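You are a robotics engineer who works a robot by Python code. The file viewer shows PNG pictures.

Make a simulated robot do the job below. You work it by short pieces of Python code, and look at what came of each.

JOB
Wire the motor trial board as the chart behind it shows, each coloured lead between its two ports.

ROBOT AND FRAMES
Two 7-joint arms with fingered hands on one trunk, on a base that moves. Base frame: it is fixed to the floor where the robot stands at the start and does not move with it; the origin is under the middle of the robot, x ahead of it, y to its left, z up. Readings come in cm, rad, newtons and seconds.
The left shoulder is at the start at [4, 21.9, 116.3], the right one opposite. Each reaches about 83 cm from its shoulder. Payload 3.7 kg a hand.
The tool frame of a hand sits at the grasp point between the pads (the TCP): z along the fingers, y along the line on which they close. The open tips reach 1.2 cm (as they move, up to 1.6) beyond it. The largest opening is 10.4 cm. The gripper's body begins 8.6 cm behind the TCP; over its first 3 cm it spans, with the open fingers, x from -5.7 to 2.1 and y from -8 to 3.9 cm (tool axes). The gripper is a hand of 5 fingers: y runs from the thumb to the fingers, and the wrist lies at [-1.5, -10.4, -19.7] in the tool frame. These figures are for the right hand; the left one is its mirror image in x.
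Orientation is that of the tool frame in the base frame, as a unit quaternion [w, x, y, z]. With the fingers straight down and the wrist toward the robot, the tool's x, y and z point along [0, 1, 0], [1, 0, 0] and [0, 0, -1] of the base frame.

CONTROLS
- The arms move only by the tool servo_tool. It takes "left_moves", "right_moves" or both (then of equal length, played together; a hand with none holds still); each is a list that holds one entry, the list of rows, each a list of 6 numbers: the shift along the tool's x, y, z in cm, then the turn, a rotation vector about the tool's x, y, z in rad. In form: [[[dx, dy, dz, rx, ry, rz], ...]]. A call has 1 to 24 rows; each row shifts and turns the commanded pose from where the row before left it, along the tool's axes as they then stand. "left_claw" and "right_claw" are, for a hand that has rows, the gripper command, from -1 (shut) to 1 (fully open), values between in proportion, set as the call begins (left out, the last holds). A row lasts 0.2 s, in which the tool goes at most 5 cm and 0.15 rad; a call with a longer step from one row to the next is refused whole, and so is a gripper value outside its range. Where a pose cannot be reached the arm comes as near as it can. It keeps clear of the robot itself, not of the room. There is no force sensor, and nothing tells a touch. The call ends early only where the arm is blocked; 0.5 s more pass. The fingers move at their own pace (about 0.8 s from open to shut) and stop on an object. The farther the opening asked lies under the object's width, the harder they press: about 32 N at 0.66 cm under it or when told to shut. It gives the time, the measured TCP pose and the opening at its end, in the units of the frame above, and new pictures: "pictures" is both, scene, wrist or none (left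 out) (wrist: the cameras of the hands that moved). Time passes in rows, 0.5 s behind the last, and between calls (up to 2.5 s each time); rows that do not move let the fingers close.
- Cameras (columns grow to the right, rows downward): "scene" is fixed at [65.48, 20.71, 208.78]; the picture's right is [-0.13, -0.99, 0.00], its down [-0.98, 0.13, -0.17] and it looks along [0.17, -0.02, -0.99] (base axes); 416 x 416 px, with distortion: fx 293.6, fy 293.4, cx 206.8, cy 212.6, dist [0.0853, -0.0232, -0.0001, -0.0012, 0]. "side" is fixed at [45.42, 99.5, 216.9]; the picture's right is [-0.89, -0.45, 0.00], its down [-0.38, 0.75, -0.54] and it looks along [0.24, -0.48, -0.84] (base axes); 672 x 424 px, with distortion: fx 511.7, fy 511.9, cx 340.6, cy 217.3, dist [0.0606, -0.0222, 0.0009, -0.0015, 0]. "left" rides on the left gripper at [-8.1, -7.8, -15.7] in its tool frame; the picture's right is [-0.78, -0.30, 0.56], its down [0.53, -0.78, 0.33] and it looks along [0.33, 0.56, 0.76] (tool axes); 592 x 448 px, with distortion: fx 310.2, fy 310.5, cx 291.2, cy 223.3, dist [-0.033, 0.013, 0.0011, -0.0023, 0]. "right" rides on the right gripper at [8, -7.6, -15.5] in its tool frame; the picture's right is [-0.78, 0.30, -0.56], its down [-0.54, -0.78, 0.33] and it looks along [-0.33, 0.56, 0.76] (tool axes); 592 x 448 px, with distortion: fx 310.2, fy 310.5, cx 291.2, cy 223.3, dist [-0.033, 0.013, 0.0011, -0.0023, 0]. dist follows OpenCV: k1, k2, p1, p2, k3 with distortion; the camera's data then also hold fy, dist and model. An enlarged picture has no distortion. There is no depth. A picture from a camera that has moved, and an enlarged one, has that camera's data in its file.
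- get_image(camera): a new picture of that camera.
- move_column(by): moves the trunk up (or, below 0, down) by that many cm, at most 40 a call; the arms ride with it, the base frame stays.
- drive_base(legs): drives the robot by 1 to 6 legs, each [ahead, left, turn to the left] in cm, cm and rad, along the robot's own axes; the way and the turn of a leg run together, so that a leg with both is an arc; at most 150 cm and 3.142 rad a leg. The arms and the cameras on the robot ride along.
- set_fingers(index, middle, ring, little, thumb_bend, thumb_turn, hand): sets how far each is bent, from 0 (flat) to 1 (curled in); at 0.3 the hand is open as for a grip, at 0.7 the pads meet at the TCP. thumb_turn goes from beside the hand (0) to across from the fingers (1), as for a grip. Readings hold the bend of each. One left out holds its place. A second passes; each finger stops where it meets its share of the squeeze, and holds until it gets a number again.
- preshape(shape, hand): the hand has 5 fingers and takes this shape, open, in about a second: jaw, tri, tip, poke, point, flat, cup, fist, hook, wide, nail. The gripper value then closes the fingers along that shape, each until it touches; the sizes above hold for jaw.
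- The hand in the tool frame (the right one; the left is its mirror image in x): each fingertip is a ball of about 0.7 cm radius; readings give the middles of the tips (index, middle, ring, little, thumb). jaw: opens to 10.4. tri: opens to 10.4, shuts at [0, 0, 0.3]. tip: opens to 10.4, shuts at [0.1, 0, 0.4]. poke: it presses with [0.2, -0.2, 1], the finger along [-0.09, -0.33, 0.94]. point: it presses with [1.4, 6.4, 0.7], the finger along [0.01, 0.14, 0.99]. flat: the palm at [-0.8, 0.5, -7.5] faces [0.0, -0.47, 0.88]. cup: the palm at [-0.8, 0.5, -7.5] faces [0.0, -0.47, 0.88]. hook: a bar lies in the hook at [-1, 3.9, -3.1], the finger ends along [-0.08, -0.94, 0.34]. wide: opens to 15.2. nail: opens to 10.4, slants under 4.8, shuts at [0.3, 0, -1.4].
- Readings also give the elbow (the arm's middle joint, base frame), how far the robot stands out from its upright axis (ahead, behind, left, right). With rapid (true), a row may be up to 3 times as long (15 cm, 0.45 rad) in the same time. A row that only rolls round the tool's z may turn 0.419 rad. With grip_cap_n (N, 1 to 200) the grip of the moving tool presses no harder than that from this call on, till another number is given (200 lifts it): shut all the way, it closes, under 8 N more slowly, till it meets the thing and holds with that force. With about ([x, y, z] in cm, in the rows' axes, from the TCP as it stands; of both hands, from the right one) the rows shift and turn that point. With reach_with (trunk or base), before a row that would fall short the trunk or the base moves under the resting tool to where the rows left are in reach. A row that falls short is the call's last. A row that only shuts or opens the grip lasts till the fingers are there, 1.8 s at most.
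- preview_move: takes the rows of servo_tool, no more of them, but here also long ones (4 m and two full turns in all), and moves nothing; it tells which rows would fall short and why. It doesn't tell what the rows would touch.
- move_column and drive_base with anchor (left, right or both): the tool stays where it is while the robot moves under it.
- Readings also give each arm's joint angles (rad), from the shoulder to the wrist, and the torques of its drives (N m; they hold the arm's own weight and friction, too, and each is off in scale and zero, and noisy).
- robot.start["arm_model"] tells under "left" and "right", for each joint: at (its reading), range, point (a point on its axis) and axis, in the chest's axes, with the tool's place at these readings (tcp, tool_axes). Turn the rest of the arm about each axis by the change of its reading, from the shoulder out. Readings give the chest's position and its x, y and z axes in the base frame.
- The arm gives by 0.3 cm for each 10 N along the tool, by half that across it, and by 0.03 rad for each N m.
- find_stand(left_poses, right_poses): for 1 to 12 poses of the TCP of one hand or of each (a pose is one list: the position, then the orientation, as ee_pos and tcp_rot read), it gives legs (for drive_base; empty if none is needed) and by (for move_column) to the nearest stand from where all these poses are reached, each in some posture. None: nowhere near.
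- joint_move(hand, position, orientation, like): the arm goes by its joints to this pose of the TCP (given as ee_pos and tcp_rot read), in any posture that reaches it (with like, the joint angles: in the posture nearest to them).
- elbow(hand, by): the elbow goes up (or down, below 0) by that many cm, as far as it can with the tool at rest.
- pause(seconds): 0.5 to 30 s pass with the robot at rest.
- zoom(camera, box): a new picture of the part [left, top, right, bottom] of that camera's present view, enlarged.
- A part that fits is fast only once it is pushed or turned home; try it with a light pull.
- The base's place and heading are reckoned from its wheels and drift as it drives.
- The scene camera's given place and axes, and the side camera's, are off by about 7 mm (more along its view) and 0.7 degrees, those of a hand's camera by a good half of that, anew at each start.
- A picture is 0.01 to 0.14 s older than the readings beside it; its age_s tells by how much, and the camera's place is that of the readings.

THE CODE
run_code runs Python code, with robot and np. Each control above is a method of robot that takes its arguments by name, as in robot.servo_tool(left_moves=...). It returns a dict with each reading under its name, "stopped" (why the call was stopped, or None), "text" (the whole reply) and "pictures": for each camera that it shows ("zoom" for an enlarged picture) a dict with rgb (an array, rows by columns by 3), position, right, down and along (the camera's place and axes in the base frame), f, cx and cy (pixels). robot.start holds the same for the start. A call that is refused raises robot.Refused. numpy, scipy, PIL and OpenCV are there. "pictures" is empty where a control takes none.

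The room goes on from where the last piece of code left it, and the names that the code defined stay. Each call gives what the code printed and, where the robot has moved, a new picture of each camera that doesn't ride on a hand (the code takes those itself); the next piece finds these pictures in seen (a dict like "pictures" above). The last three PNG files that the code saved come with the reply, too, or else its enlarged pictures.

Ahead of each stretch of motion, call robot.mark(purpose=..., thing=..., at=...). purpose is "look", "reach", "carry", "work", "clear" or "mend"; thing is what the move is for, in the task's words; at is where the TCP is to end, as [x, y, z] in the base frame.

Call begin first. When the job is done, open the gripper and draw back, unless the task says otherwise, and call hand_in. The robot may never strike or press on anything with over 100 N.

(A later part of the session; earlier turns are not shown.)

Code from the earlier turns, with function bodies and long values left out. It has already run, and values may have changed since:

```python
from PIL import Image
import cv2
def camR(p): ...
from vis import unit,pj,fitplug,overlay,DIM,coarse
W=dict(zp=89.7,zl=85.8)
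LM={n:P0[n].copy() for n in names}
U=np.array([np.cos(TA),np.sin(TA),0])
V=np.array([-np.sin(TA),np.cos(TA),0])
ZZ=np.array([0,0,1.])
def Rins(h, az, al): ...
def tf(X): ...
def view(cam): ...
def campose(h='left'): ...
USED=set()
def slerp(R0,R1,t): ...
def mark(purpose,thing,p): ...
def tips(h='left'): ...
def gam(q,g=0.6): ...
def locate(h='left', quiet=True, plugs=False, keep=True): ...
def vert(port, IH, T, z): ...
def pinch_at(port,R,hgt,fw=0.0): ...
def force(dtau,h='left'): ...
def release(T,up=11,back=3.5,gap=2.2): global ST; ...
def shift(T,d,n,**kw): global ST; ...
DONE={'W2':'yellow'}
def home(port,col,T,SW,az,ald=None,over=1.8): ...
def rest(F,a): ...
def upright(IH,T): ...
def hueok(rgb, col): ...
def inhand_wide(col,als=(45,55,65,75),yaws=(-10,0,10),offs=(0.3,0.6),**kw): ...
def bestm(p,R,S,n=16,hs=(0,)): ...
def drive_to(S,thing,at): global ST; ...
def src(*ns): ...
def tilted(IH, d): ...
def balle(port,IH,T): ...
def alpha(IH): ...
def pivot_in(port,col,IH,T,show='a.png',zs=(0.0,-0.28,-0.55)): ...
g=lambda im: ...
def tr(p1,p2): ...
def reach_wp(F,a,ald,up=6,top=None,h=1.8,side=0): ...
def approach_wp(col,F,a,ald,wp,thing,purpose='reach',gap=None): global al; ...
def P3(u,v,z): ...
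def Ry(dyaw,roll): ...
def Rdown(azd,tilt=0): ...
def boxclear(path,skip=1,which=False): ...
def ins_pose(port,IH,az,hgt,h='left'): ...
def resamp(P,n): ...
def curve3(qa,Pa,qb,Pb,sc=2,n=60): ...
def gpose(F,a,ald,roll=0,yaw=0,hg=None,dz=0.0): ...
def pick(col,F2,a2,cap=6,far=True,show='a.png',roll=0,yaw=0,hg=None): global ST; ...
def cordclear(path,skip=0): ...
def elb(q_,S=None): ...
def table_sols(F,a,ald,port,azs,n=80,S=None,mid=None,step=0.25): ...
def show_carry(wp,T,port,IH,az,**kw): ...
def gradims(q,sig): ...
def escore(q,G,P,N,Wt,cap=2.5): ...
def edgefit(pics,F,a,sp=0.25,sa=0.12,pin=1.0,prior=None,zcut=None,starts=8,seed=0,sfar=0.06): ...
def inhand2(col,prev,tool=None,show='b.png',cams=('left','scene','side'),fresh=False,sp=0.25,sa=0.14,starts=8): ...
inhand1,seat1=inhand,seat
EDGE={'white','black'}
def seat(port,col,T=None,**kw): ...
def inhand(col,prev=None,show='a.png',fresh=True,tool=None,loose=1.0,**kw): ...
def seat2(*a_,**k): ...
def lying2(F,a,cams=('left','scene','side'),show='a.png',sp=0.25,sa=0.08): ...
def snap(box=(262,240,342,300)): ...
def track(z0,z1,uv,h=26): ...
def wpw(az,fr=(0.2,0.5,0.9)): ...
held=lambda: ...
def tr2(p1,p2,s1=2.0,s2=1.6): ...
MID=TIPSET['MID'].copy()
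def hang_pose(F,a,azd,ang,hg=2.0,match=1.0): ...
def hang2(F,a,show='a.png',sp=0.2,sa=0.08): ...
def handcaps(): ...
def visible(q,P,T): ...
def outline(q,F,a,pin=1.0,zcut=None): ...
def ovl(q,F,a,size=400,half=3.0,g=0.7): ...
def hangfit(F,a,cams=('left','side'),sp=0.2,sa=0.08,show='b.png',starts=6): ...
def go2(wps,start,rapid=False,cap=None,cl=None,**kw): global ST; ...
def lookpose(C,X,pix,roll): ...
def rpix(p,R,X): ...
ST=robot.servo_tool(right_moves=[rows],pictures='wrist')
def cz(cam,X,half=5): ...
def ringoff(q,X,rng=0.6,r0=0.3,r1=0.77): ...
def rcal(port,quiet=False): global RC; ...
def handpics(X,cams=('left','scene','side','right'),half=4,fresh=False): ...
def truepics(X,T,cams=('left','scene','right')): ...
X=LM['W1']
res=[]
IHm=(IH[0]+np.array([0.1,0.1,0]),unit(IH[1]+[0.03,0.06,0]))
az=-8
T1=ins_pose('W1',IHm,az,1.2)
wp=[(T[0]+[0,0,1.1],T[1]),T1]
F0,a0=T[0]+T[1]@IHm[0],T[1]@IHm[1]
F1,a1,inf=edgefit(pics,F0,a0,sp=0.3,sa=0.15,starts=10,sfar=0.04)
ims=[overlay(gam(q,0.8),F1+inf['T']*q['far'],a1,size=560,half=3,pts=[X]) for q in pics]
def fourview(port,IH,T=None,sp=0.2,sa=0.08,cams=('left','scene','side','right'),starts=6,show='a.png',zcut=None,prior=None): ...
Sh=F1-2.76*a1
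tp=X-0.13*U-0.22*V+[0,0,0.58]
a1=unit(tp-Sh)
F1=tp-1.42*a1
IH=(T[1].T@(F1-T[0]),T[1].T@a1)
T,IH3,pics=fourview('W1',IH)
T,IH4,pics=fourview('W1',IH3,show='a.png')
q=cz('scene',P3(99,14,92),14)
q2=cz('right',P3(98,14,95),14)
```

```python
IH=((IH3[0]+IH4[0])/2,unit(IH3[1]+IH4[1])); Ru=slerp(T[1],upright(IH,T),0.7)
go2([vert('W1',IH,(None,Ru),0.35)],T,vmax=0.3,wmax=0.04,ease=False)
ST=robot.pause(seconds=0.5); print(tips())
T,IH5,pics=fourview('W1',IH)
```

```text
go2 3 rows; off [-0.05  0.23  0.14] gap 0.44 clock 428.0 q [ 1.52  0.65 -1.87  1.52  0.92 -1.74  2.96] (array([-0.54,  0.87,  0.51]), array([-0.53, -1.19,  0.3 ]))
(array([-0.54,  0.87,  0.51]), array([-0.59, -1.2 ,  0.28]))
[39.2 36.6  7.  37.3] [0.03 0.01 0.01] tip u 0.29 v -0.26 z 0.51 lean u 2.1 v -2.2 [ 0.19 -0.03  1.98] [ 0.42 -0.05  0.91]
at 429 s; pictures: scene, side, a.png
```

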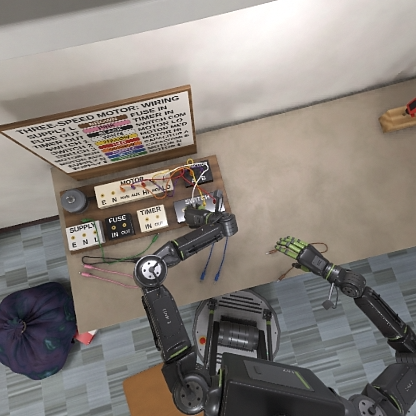

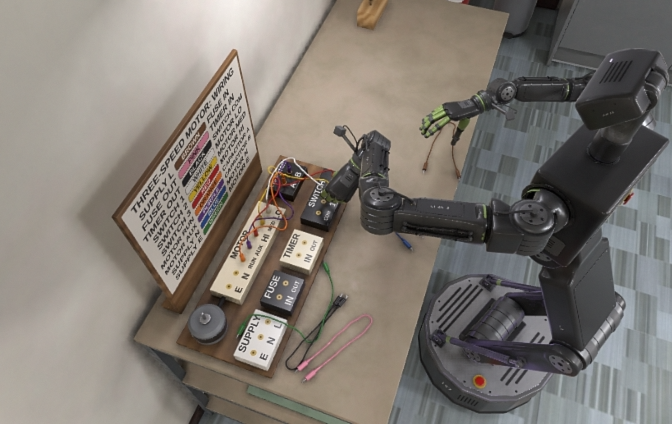

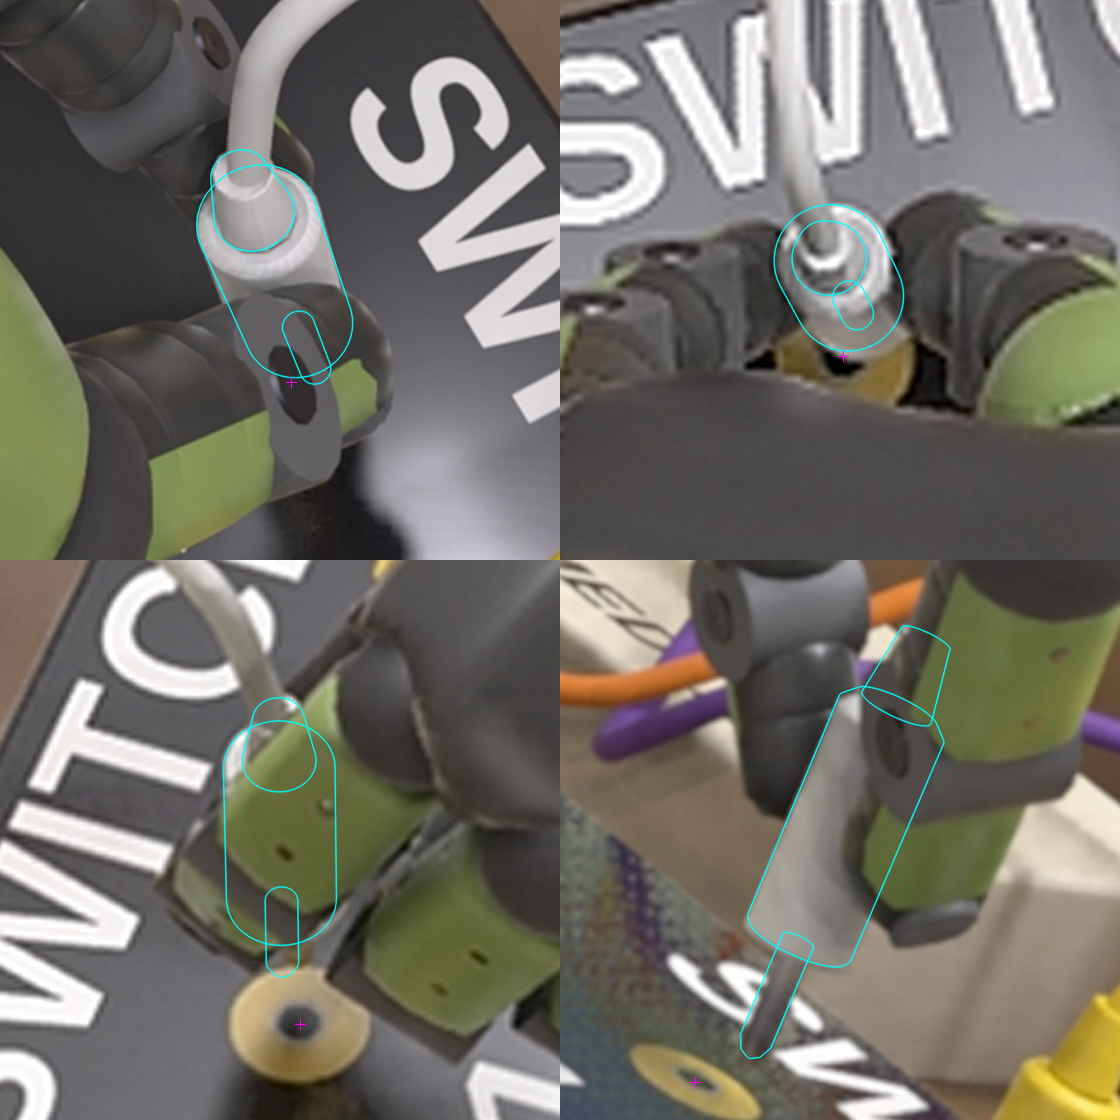

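```python
ST=robot.servo_tool(left_moves=[[[0.]*6]*2],left_claw=-1,grip_cap_n=7); print(tips(),ST['left_finger_gap'],ST['left_bend'])
T,IH6,pics=fourview('W1',(IH5[0]+[0.3,0,0],IH5[1]),sp=0.3,sa=0.12,starts=10)
```

```text
(array([-0.11,  1.06,  0.45]), array([-0.36, -1.22,  0.28])) 0.51 [0.67, 1.0, 1.0, 1.0, 0.68, 1.0]
[39.3 40.7  2.7 36.3] [ 0.01 -0.   -0.  ] tip u -0.33 v -0.47 z 0.38 lean u -3.8 v -7.1 [ 0.64 -0.16  1.9 ] [ 0.5  -0.15  0.86]
at 430 s; pictures: scene, side, a.png
```

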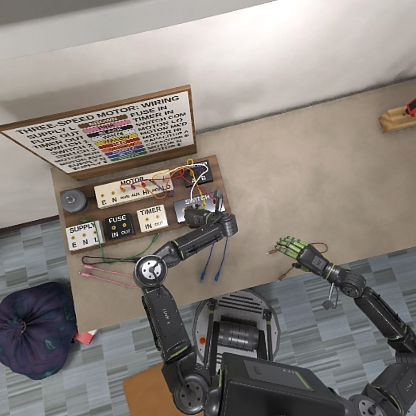

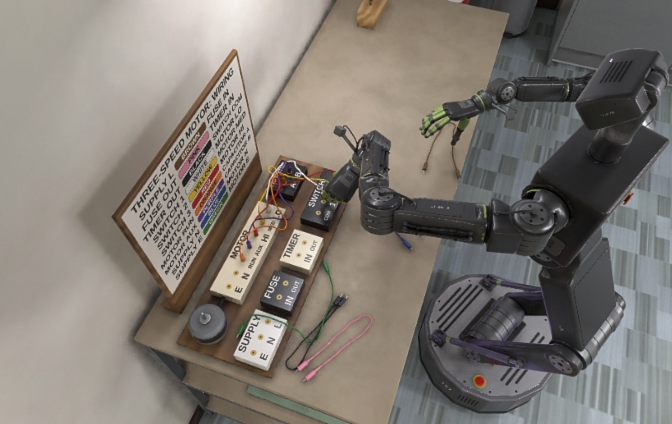

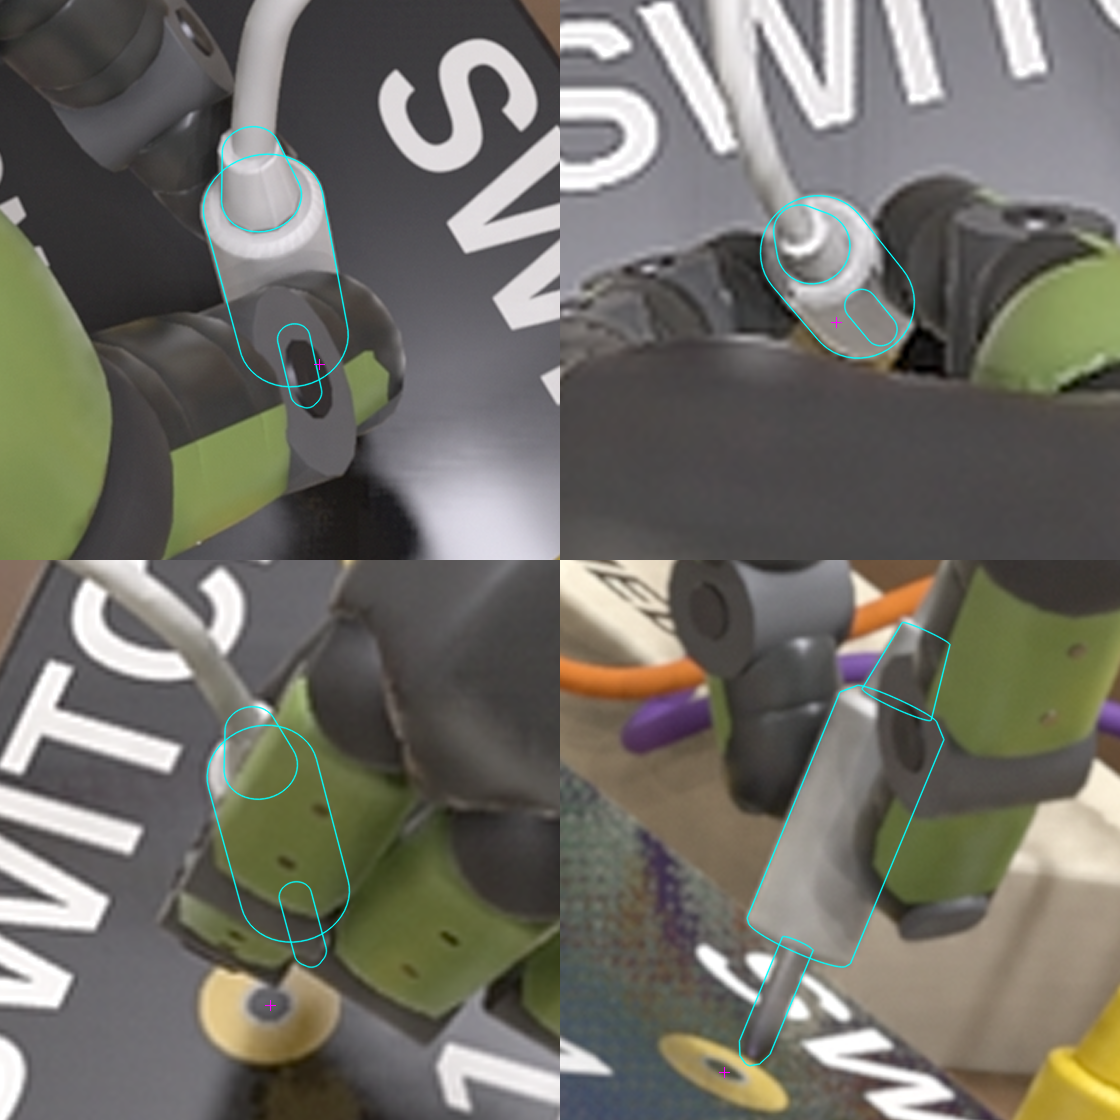

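```python
Fw_,aw_=T[0]+T[1]@IH6[0],T[1]@IH6[1]; Sh=Fw_-2.76*aw_; tp=Fw_+1.42*aw_+0.12*(-0.78*U-0.62*V+0.33*ZZ); aw_=unit(tp-Sh); IH=(T[1].T@(tp-1.42*aw_-T[0]),T[1].T@aw_)
Ru=slerp(T[1],upright(IH,T),0.7)
go2([vert('W1',IH,(None,Ru),0.25)],T,vmax=0.3,wmax=0.04,ease=False)
T,IH7,pics=fourview('W1',IH)
```

```text
go2 3 rows; off [-0.04  0.04  0.02] gap 0.35 clock 430.7 q [ 1.5   0.59 -1.91  1.5   0.85 -1.8   3.  ] (array([-0.04,  0.97,  0.5 ]), array([-0.14, -1.11,  0.29]))
[42.7 39.1 10.3 35.7] [ 0.01 -0.   -0.  ] tip u 0.01 v 0.16 z 0.18 lean u -0.3 v 0.6 [ 0.7  -0.12  1.91] [ 0.51 -0.11  0.85]
at 431 s; pictures: scene, side, a.png
```

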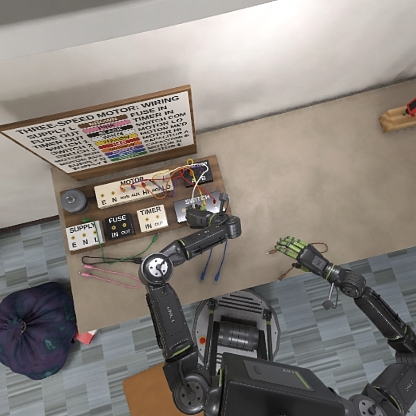

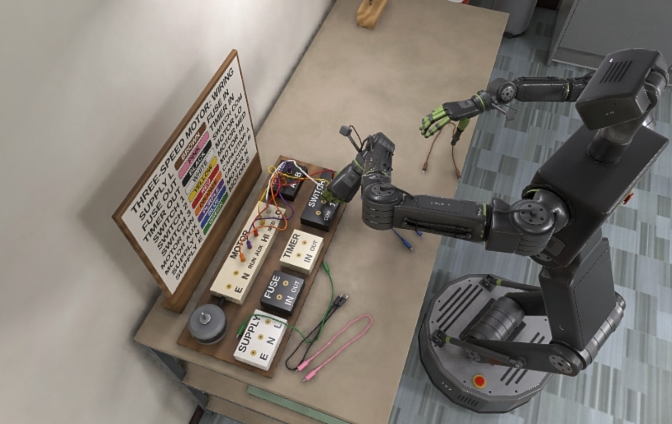

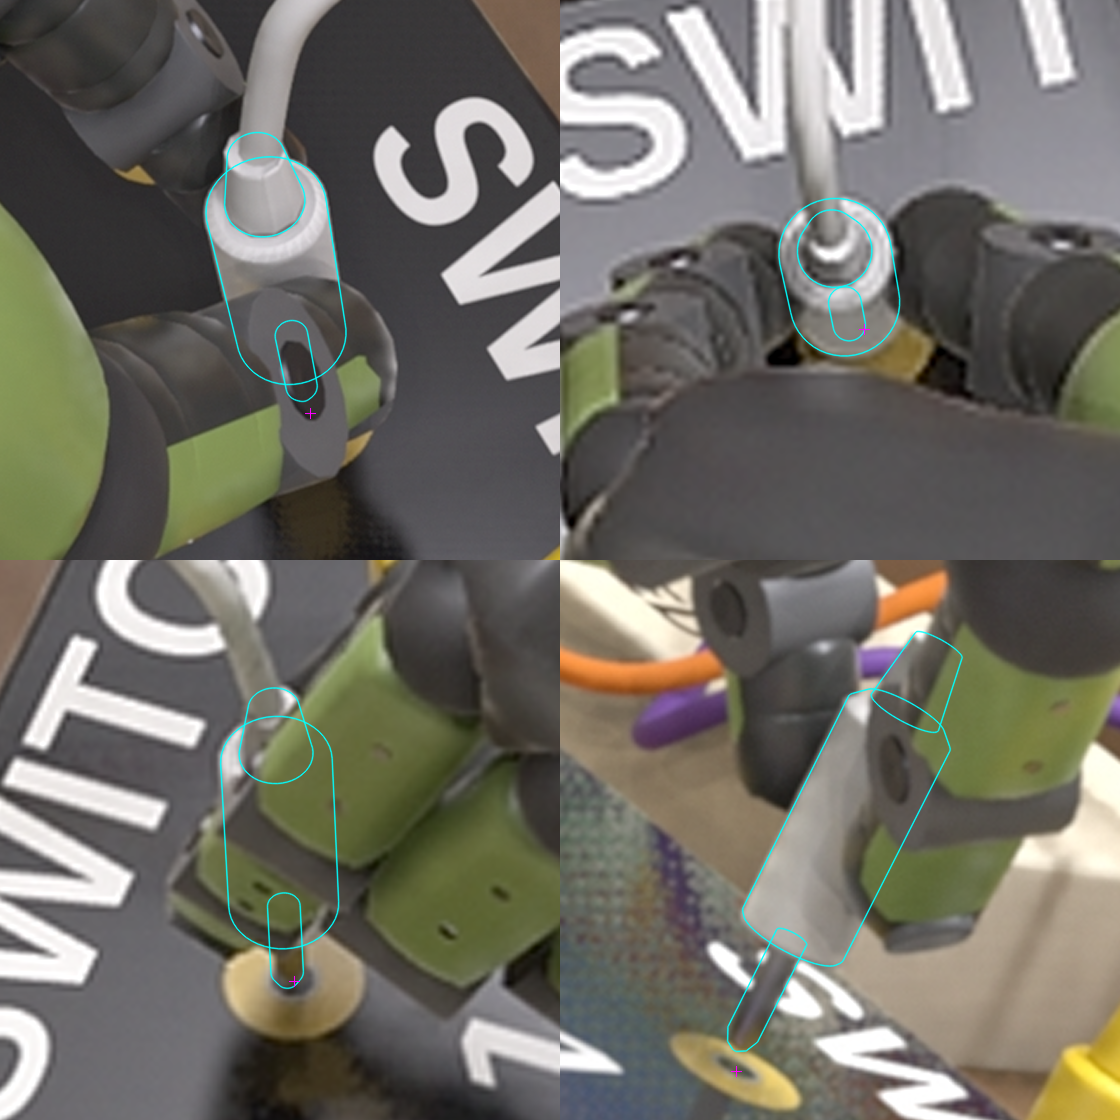

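```python
mark('work','white lead into SWITCH 1',ins_pose('W1',IH7,az,-1.42)[0]); tq=np.array(ST['left_joint torques'])
row=lambda T,d:[float(x) for x in np.r_[T[1].T@np.array(d),0,0,0]]
ST=robot.servo_tool(left_moves=[[row(T,-0.11*V-0.08*ZZ)]+[row(T,-0.25*ZZ)]*3]); print(tips(),force(np.array(ST['left_joint torques'])-tq))
T,IH8,pics=fourview('W1',IH7,zcut=LM['W1'][2])
```

```text
(array([-0.04,  0.97,  0.5 ]), array([-0.15, -1.04,  0.31])) [-0.1 -0.5  4.4]
[43.4 37.   8.  34.7] [ 0.01 -0.01  0.01] tip u 0.01 v 0.05 z -0.50 lean u 1.5 v -0.7 [ 0.71 -0.12  1.88] [ 0.48 -0.13  0.87]
at 432 s; pictures: scene, side, a.png
```

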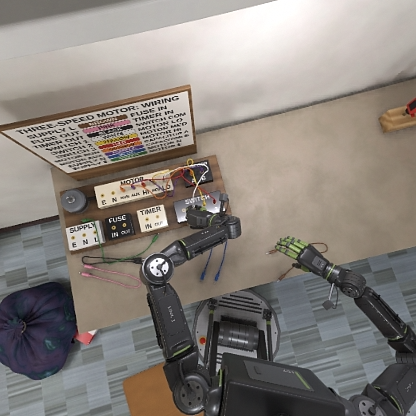

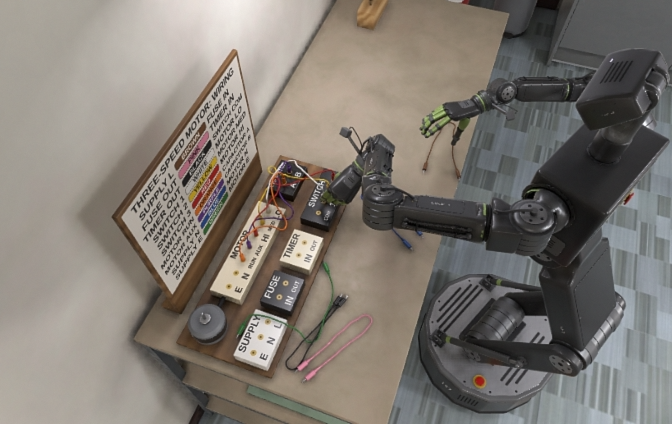

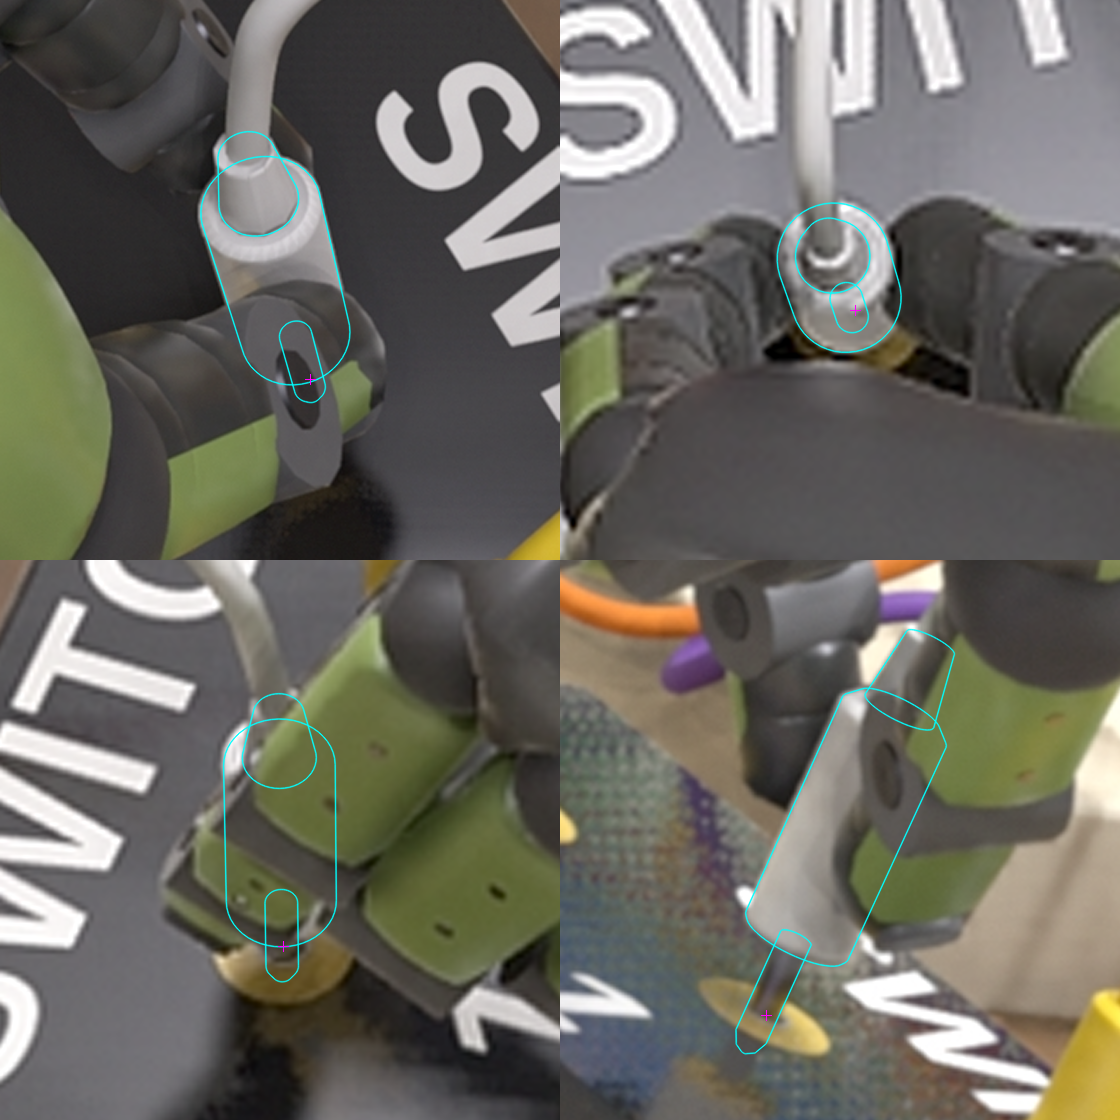

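```python
def seat4(port,col,T=None,zs=(-0.6,-1.0,-1.4),show='a.png',cams=('left','scene','side','right'),held=True,**k):
    X=LM[port]
    if port not in DONE and held: rcal(port,True)
    pics=truepics(X+[0,0,2],T or campose(),cams); best=None
    def pr(F,a): return list(((F+a*(X[2]-0.2-F[2])/a[2])-X)[:2]/0.05)
    for z in zs:
        F1,a1,inf=edgefit(pics,X+[0,0,z+1.42],-ZZ,sp=0.25,sa=0.06,prior=pr,zcut=X[2]+0.05,starts=3,sfar=0.03)
        if best is None or inf['sc'].sum()>best[2]['sc'].sum(): best=(F1,a1,inf)
    F1,a1,inf=best; inf['n']=[int(3*x) for x in inf['sc']]; F1=F1+inf['T']
    print('seat4',port,col,'gap %.2f lean u %.1f v %.1f'%(F1[2]-X[2],np.degrees(a1@U),np.degrees(a1@V)),inf['sc'],inf['T'].round(2))
    inf['im']=np.hstack([overlay(gam(q,0.8),F1,a1,size=380,half=3,pts=[X]) for q in pics])
    if show: Image.fromarray(inf['im']).save(show)
    return F1,a1,inf
def seat(port,col,T=None,**kw): return (seat4 if col in EDGE else seat1)(port,col,T,**kw)
tq=np.array(ST['left_joint torques']); shift(T,[0,0,-0.48],2); print(force(np.array(ST['left_joint torques'])-tq),tips())
T=locate(keep=False); SW=seat('W1','white',T,zs=(-0.6,-0.9))
e=T[0]+T[1]@MID-(SW[0]-1.8*SW[1]); f=unit([T[1][0,2],T[1][1,2],0]); print('pinch rel plug: fw %.2f side %.2f up %.2f'%(e@f,e@np.cross(ZZ,f),e[2]))
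for az_ in (-8,-20,-30):
    p,R=pinch_at('W1',Rins('left',np.radians(az_),np.radians(46)),1.95,0.05); print(az_,boxclear([(p,R)],1,True),cordclear([(p,R)])['yellow'])
```

```text
[-0.9  0.3  3.3] (array([-0.04,  0.97,  0.5 ]), array([-0.15, -1.04,  0.31]))
seat4 W1 white gap 0.65 lean u 0.9 v 0.6 [46.1 40.9 10.5 27.6] [-0.02  0.01 -0.03]
pinch rel plug: fw -0.07 side -0.09 up -0.14
-8 (0.96, 0, (11, 11)) 1.9
-20 (1.15, 0, (2, 0)) 2.5
-30 (1.07, 0, (2, 0)) 3.1
at 433 s; pictures: scene, side, a.png
```

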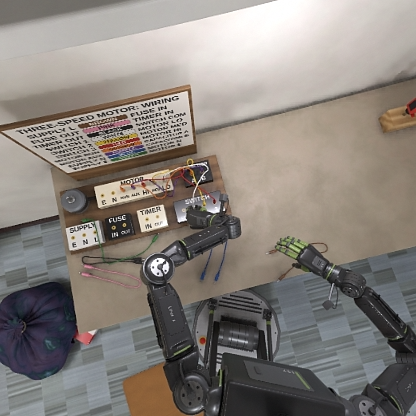

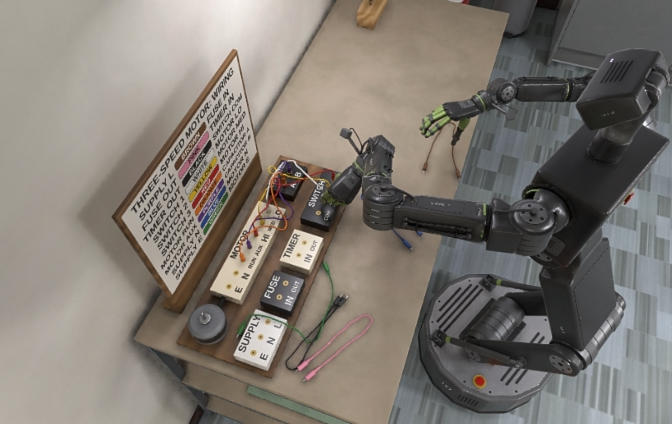

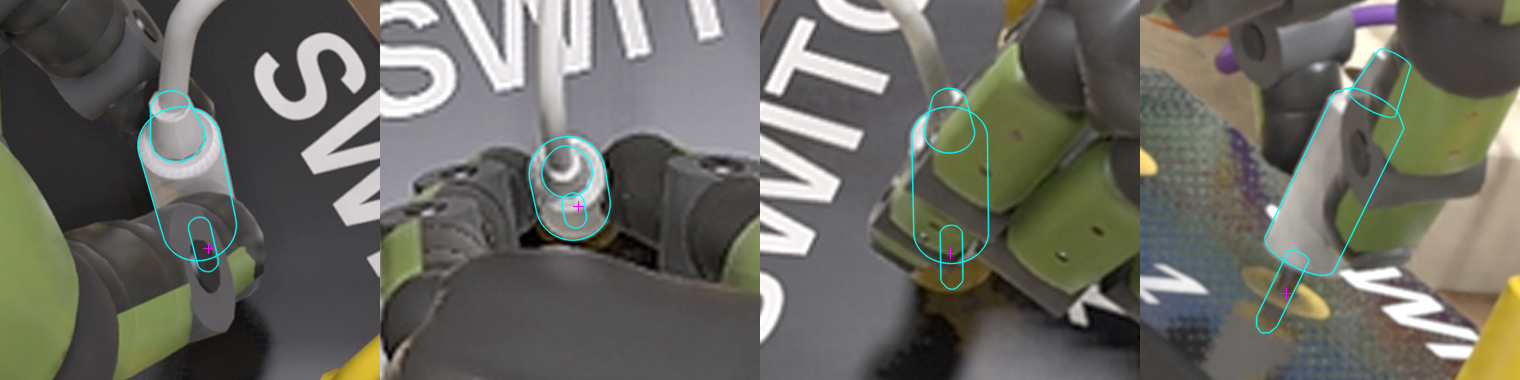

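```python
T,SW,load=home('W1','white',T,SW,-15,46,1.8); print(SW[0][2]-LM['W1'][2],load,tips())
Image.fromarray(SW[2]['im']).save('b.png')
```

```text
seat4 W1 white gap 0.60 lean u 0.4 v 0.7 [51.6 48.7 39.2 26.6] [-0.01  0.   -0.01]
open pinch rel plug: fw -0.09 side -0.06 up 0.19
seat4 W1 white gap 0.09 lean u -1.2 v -0.9 [40.1 43.7 33.8 14.4] [ 0.03  0.   -0.02]
force [-4.   2.1 21.5] load 1.03 pinch rel plug: fw -0.10 side -0.20 up -0.25
0.08884213240546046 1.0279909904401638 (array([-0.14,  1.11,  0.46]), array([-0.15, -0.94,  0.23]))
at 436 s; pictures: scene, side, a.png, b.png
```

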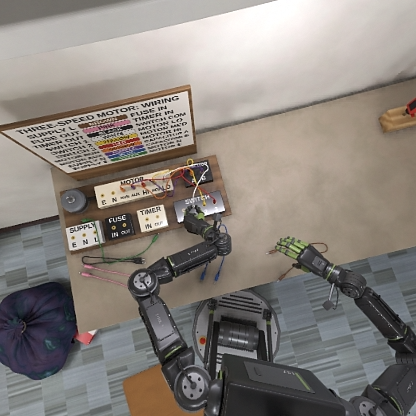

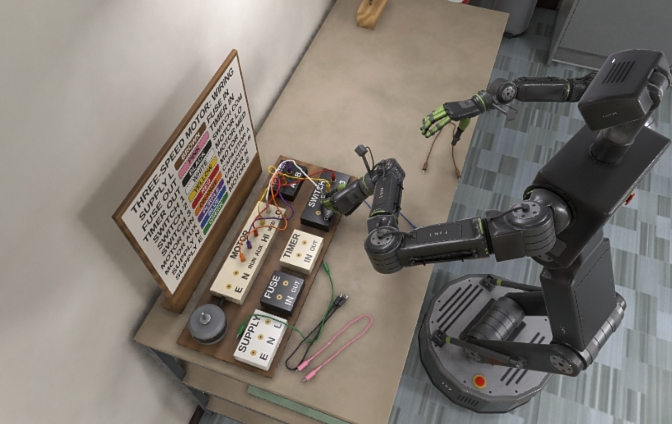

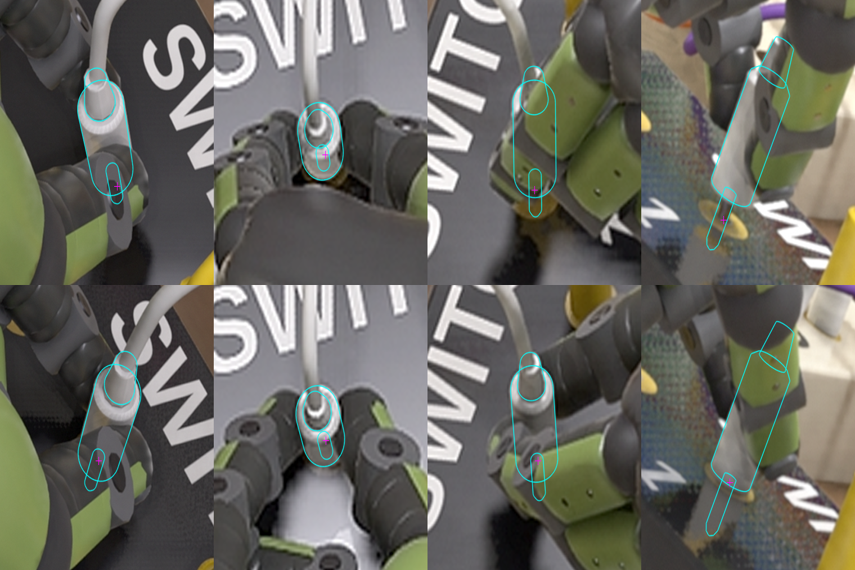

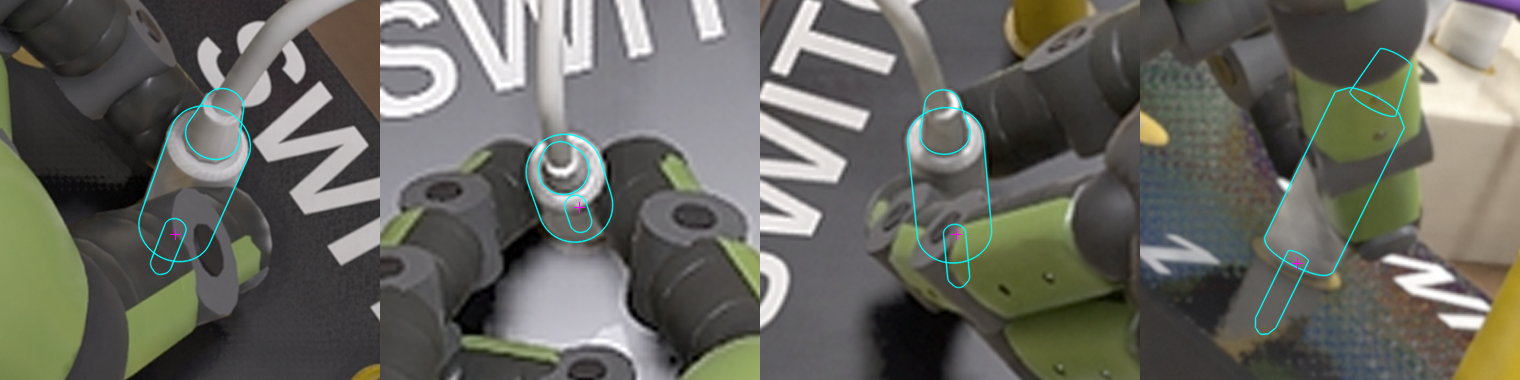

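```python
mark('work','light pull on the white plug',T[0]+[0,0,0.1]); tq=np.array(ST['left_joint torques']); shift(T,[0,0,load+0.25],3); print(force(np.array(ST['left_joint torques'])-tq))
DONE['W1']='white'; T=locate(keep=False); SW=seat('W1','white',T,zs=(-1.0,-1.42),show='a.png'); gap=SW[0][2]-LM['W1'][2]
if gap<0.2: USED.add('W1'); release(T,up=11,back=5); print(sorted(DONE),ST['clock'])
else: DONE.pop('W1')
```

```text
[  4.4  -2.6 -22. ]
seat4 W1 white gap 0.18 lean u 0.5 v -0.2 [41.3 42.  29.9  3. ] [ 0.01  0.06 -0.  ]
['CA', 'CB', 'MA', 'MH', 'ML', 'MM', 'MR', 'W1', 'W2', 'W3'] 440.4
at 440 s; pictures: scene, side, a.png
```

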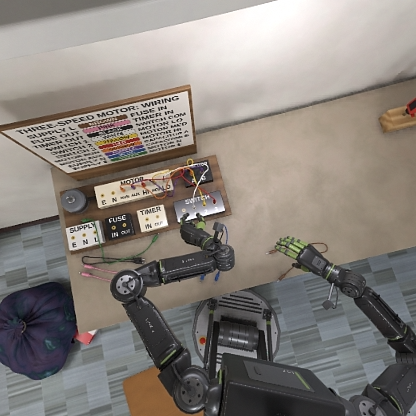

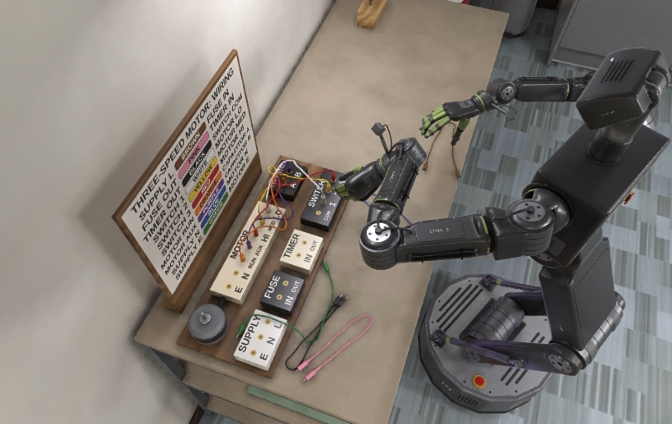

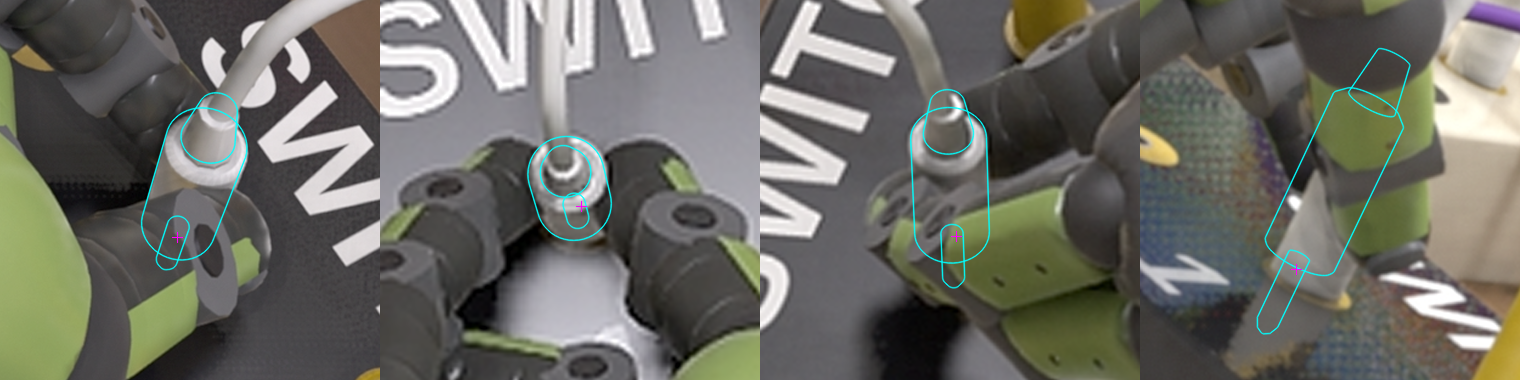

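```python
view('scene'); view('side'); rcal('WC')
q=cz('side',P3(80,48,86.5),20); Image.fromarray(cv2.resize(gam(q,0.75)['rgb'],None,fx=2,fy=2,interpolation=cv2.INTER_CUBIC)).save('a.png')
q=cz('scene',P3(82,48,86.5),21); Image.fromarray(cv2.resize(gam(q,0.75)['rgb'],None,fx=2.4,fy=2.4,interpolation=cv2.INTER_CUBIC)).save('b.png')
q=cz('right',LM['W1']+[0,0,1.5],6); q2=cz('right',P3(78,42,86.5),10); Image.fromarray(np.hstack([q['rgb'],gam(q2,0.75)['rgb']])).save('c.png')
```

```text
rcal [('WC', [0.17, 0.25], 0.86)] [-0.11 -0.01 -0.2 ]
at 440 s; pictures: a.png, b.png, c.png
```

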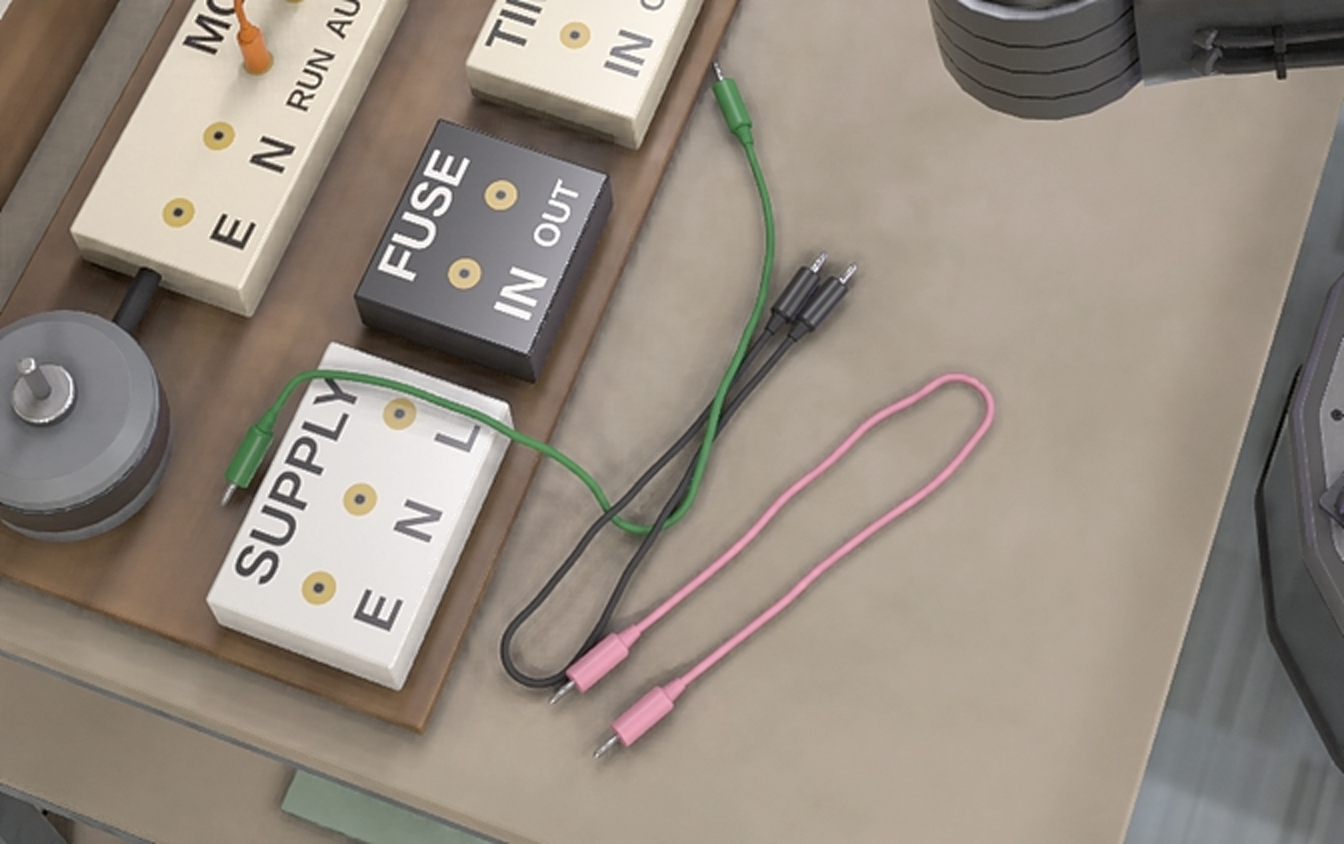

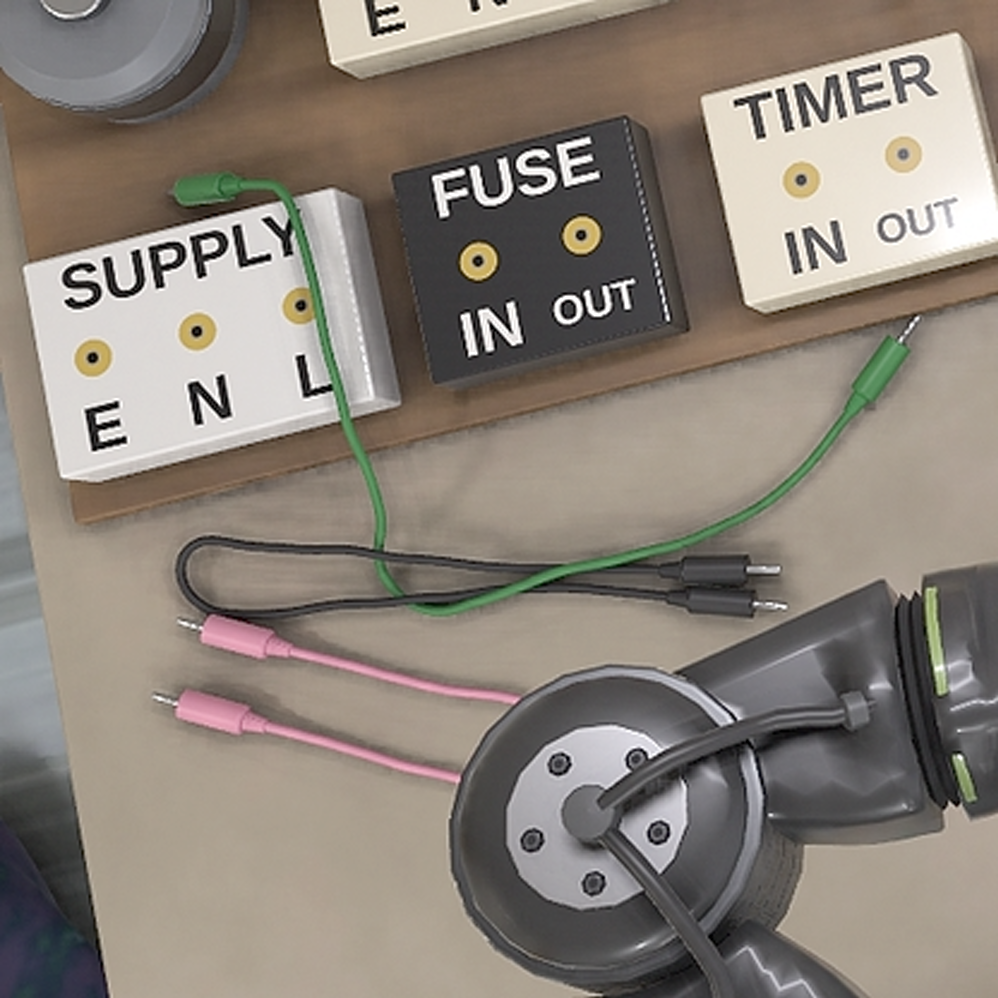

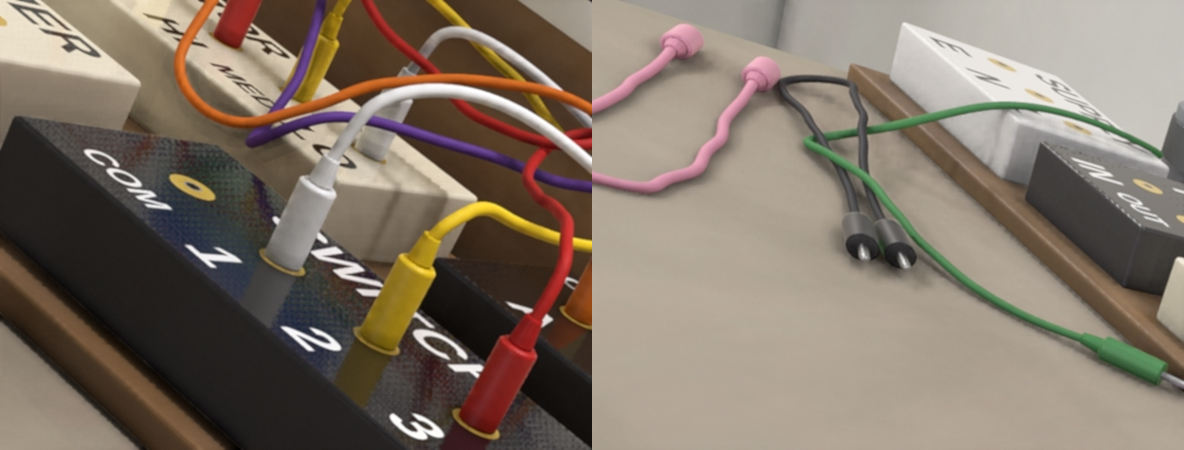

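```python
ad=lambda d:np.cos(np.radians(d))*U+np.sin(np.radians(d))*V
def onplane(q,uv,z):
    d=camR(q)@np.array([(uv[0]-q['cx'])/q['f'],(uv[1]-q['cy'])/q['f'],1]); return q['position']+d*(z-q['position'][2])/d[2]
q=cz('scene',P3(82,48,86.5),21); B=[]
for fpx,rpx in (((747,569),(684,570)),((753,604),(690,601))):
    F_=onplane(q,np.array(fpx)/2.4,W['zl']); R_=onplane(q,np.array(rpx)/2.4,W['zl']); B.append((F_,unit(F_-R_)))
def farfit(F,a,cams=('scene','side','right'),sp=0.15,sa=0.06,show=None,flat=0.1):
    pics=[dict(cz(c,F-1.4*a,4),far=0,ign=None) for c in cams]
    F1,a1,inf=edgefit(pics,F,a,sp=sp,sa=sa,prior=lambda F,b:[rest(F,b)/flat],starts=4)
    print('farfit u,v',tf(F1).round(2),'rest %.2f az %.1f tilt %.1f'%(rest(F1,a1),np.degrees(np.arctan2(a1@V,a1@U)),np.degrees(np.arcsin(a1[2]))),inf['sc'])
    im=np.hstack([overlay(gam(q,0.6),F1,a1,size=380,half=3) for q in pics])
    if show: Image.fromarray(im).save(show)
    return F1,a1,im
rcal('TI'); ims=[]
for i in range(2):
    F_,a_,im=farfit(*B[i],cams=('scene','side')); B[i]=(F_,a_); ims.append(im)
Image.fromarray(np.vstack(ims)).save('a.png')
for ald in (45,58):
    print(ald); table_sols(*B[1],ald,'WC',(-10,20))
print(np.round(ST['left_joint angles'],2))
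```

```text
rcal [('TI', [0.05, 0.03], 0.69), ('TO', [0.04, 0.02], 0.69)] [-0.16  0.03 -0.19]
farfit u,v [76.6  38.45] rest -0.06 az -103.8 tilt -0.7 [53.1 55.8]
farfit u,v [75.16 38.53] rest -0.11 az -109.0 tilt -1.9 [52.2 51.8]
45
58
[ 1.08  1.16 -1.54  0.82  1.98 -1.93  2.66] [ 62.  45. 116.] mg 0.08 ac 3.7  | az -10 n 19 e 0.45 mg 0.03 ac 6.2 | az 20 n 17 e 0.43 mg 0.03 ac 3.7
[ 1.31  0.41  1.98  0.82 -2.03 -1.9   1.79] [ 69.  27. 115.] mg 0.10 ac 3.7  | az -10 n 19 e 0.23 mg 0.03 ac 1.9 | az 20 n 17 e 0.00 mg 0.04 ac 0.1
[ 1.52  0.55  2.44  0.82 -2.54 -1.72  1.95] [ 70.  30. 120.] mg 0.13 ac 3.7  | az -10 n 19 e 0.23 mg 0.03 ac 1.9 | az 20 n 17 e 0.35 mg 0.03 ac 0.0
[ 1.53  1.06 -2.48  0.82 -0.67  1.74 -0.63] [ 65.  43. 121.] mg 0.08 ac 3.7  | az -10 n 19 e 0.00 mg 0.14 ac 6.2 | az 20 n 17 e 0.00 mg 0.11 ac 6.2
[ 1.43  1.11 -2.23  0.82 -0.82  1.79 -0.58] [ 64.  44. 120.] mg 0.22 ac 3.7  | az -10 n 19 e 0.00 mg 0.11 ac 6.2 | az 20 n 17 e 0.00 mg 0.07 ac 6.2
[ 1.29  1.14 -1.94  0.82 -0.97  1.84 -0.53] [ 63.  44. 118.] mg 0.16 ac 3.7  | az -10 n 19 e 0.00 mg 0.07 ac 6.2 | az 20 n 17 e 0.00 mg 0.03 ac 6.2
[ 1.08  1.16 -1.53  0.82 -1.16  1.93 -0.48] [ 62.  45. 116.] mg 0.08 ac 3.7  | az -10 n 19 e 0.00 mg 0.03 ac 6.2 | az 20 n 17 e 0.00 mg 0.03 ac 6.2
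[ 1.29  0.4   1.93  0.82  1.16  1.93 -1.37] [ 69.  27. 114.] mg 0.08 ac 3.7  | az -10 n 19 e 0.23 mg 0.03 ac 2.0 | az 20 n 17 e 0.21 mg 0.03 ac 2.6
[ 1.4   0.46  2.16  0.82  0.91  1.82 -1.3 ] [ 70.  28. 117.] mg 0.19 ac 3.7  | az -10 n 19 e 0.23 mg 0.03 ac 2.0 | az 20 n 17 e 0.21 mg 0.03 ac 2.6
[ 1.53  0.57  2.49  0.82  0.55  1.71 -1.17] [ 70.  30. 120.] mg 0.08 ac 3.7  | az -10 n 19 e 0.23 mg 0.03 ac 2.0 | az 20 n 17 e 0.21 mg 0.03 ac 2.6
[ 1.35  0.87 -1.53  2.05  0.51 -2.01  3.01]
at 440 s; pictures: a.png
```

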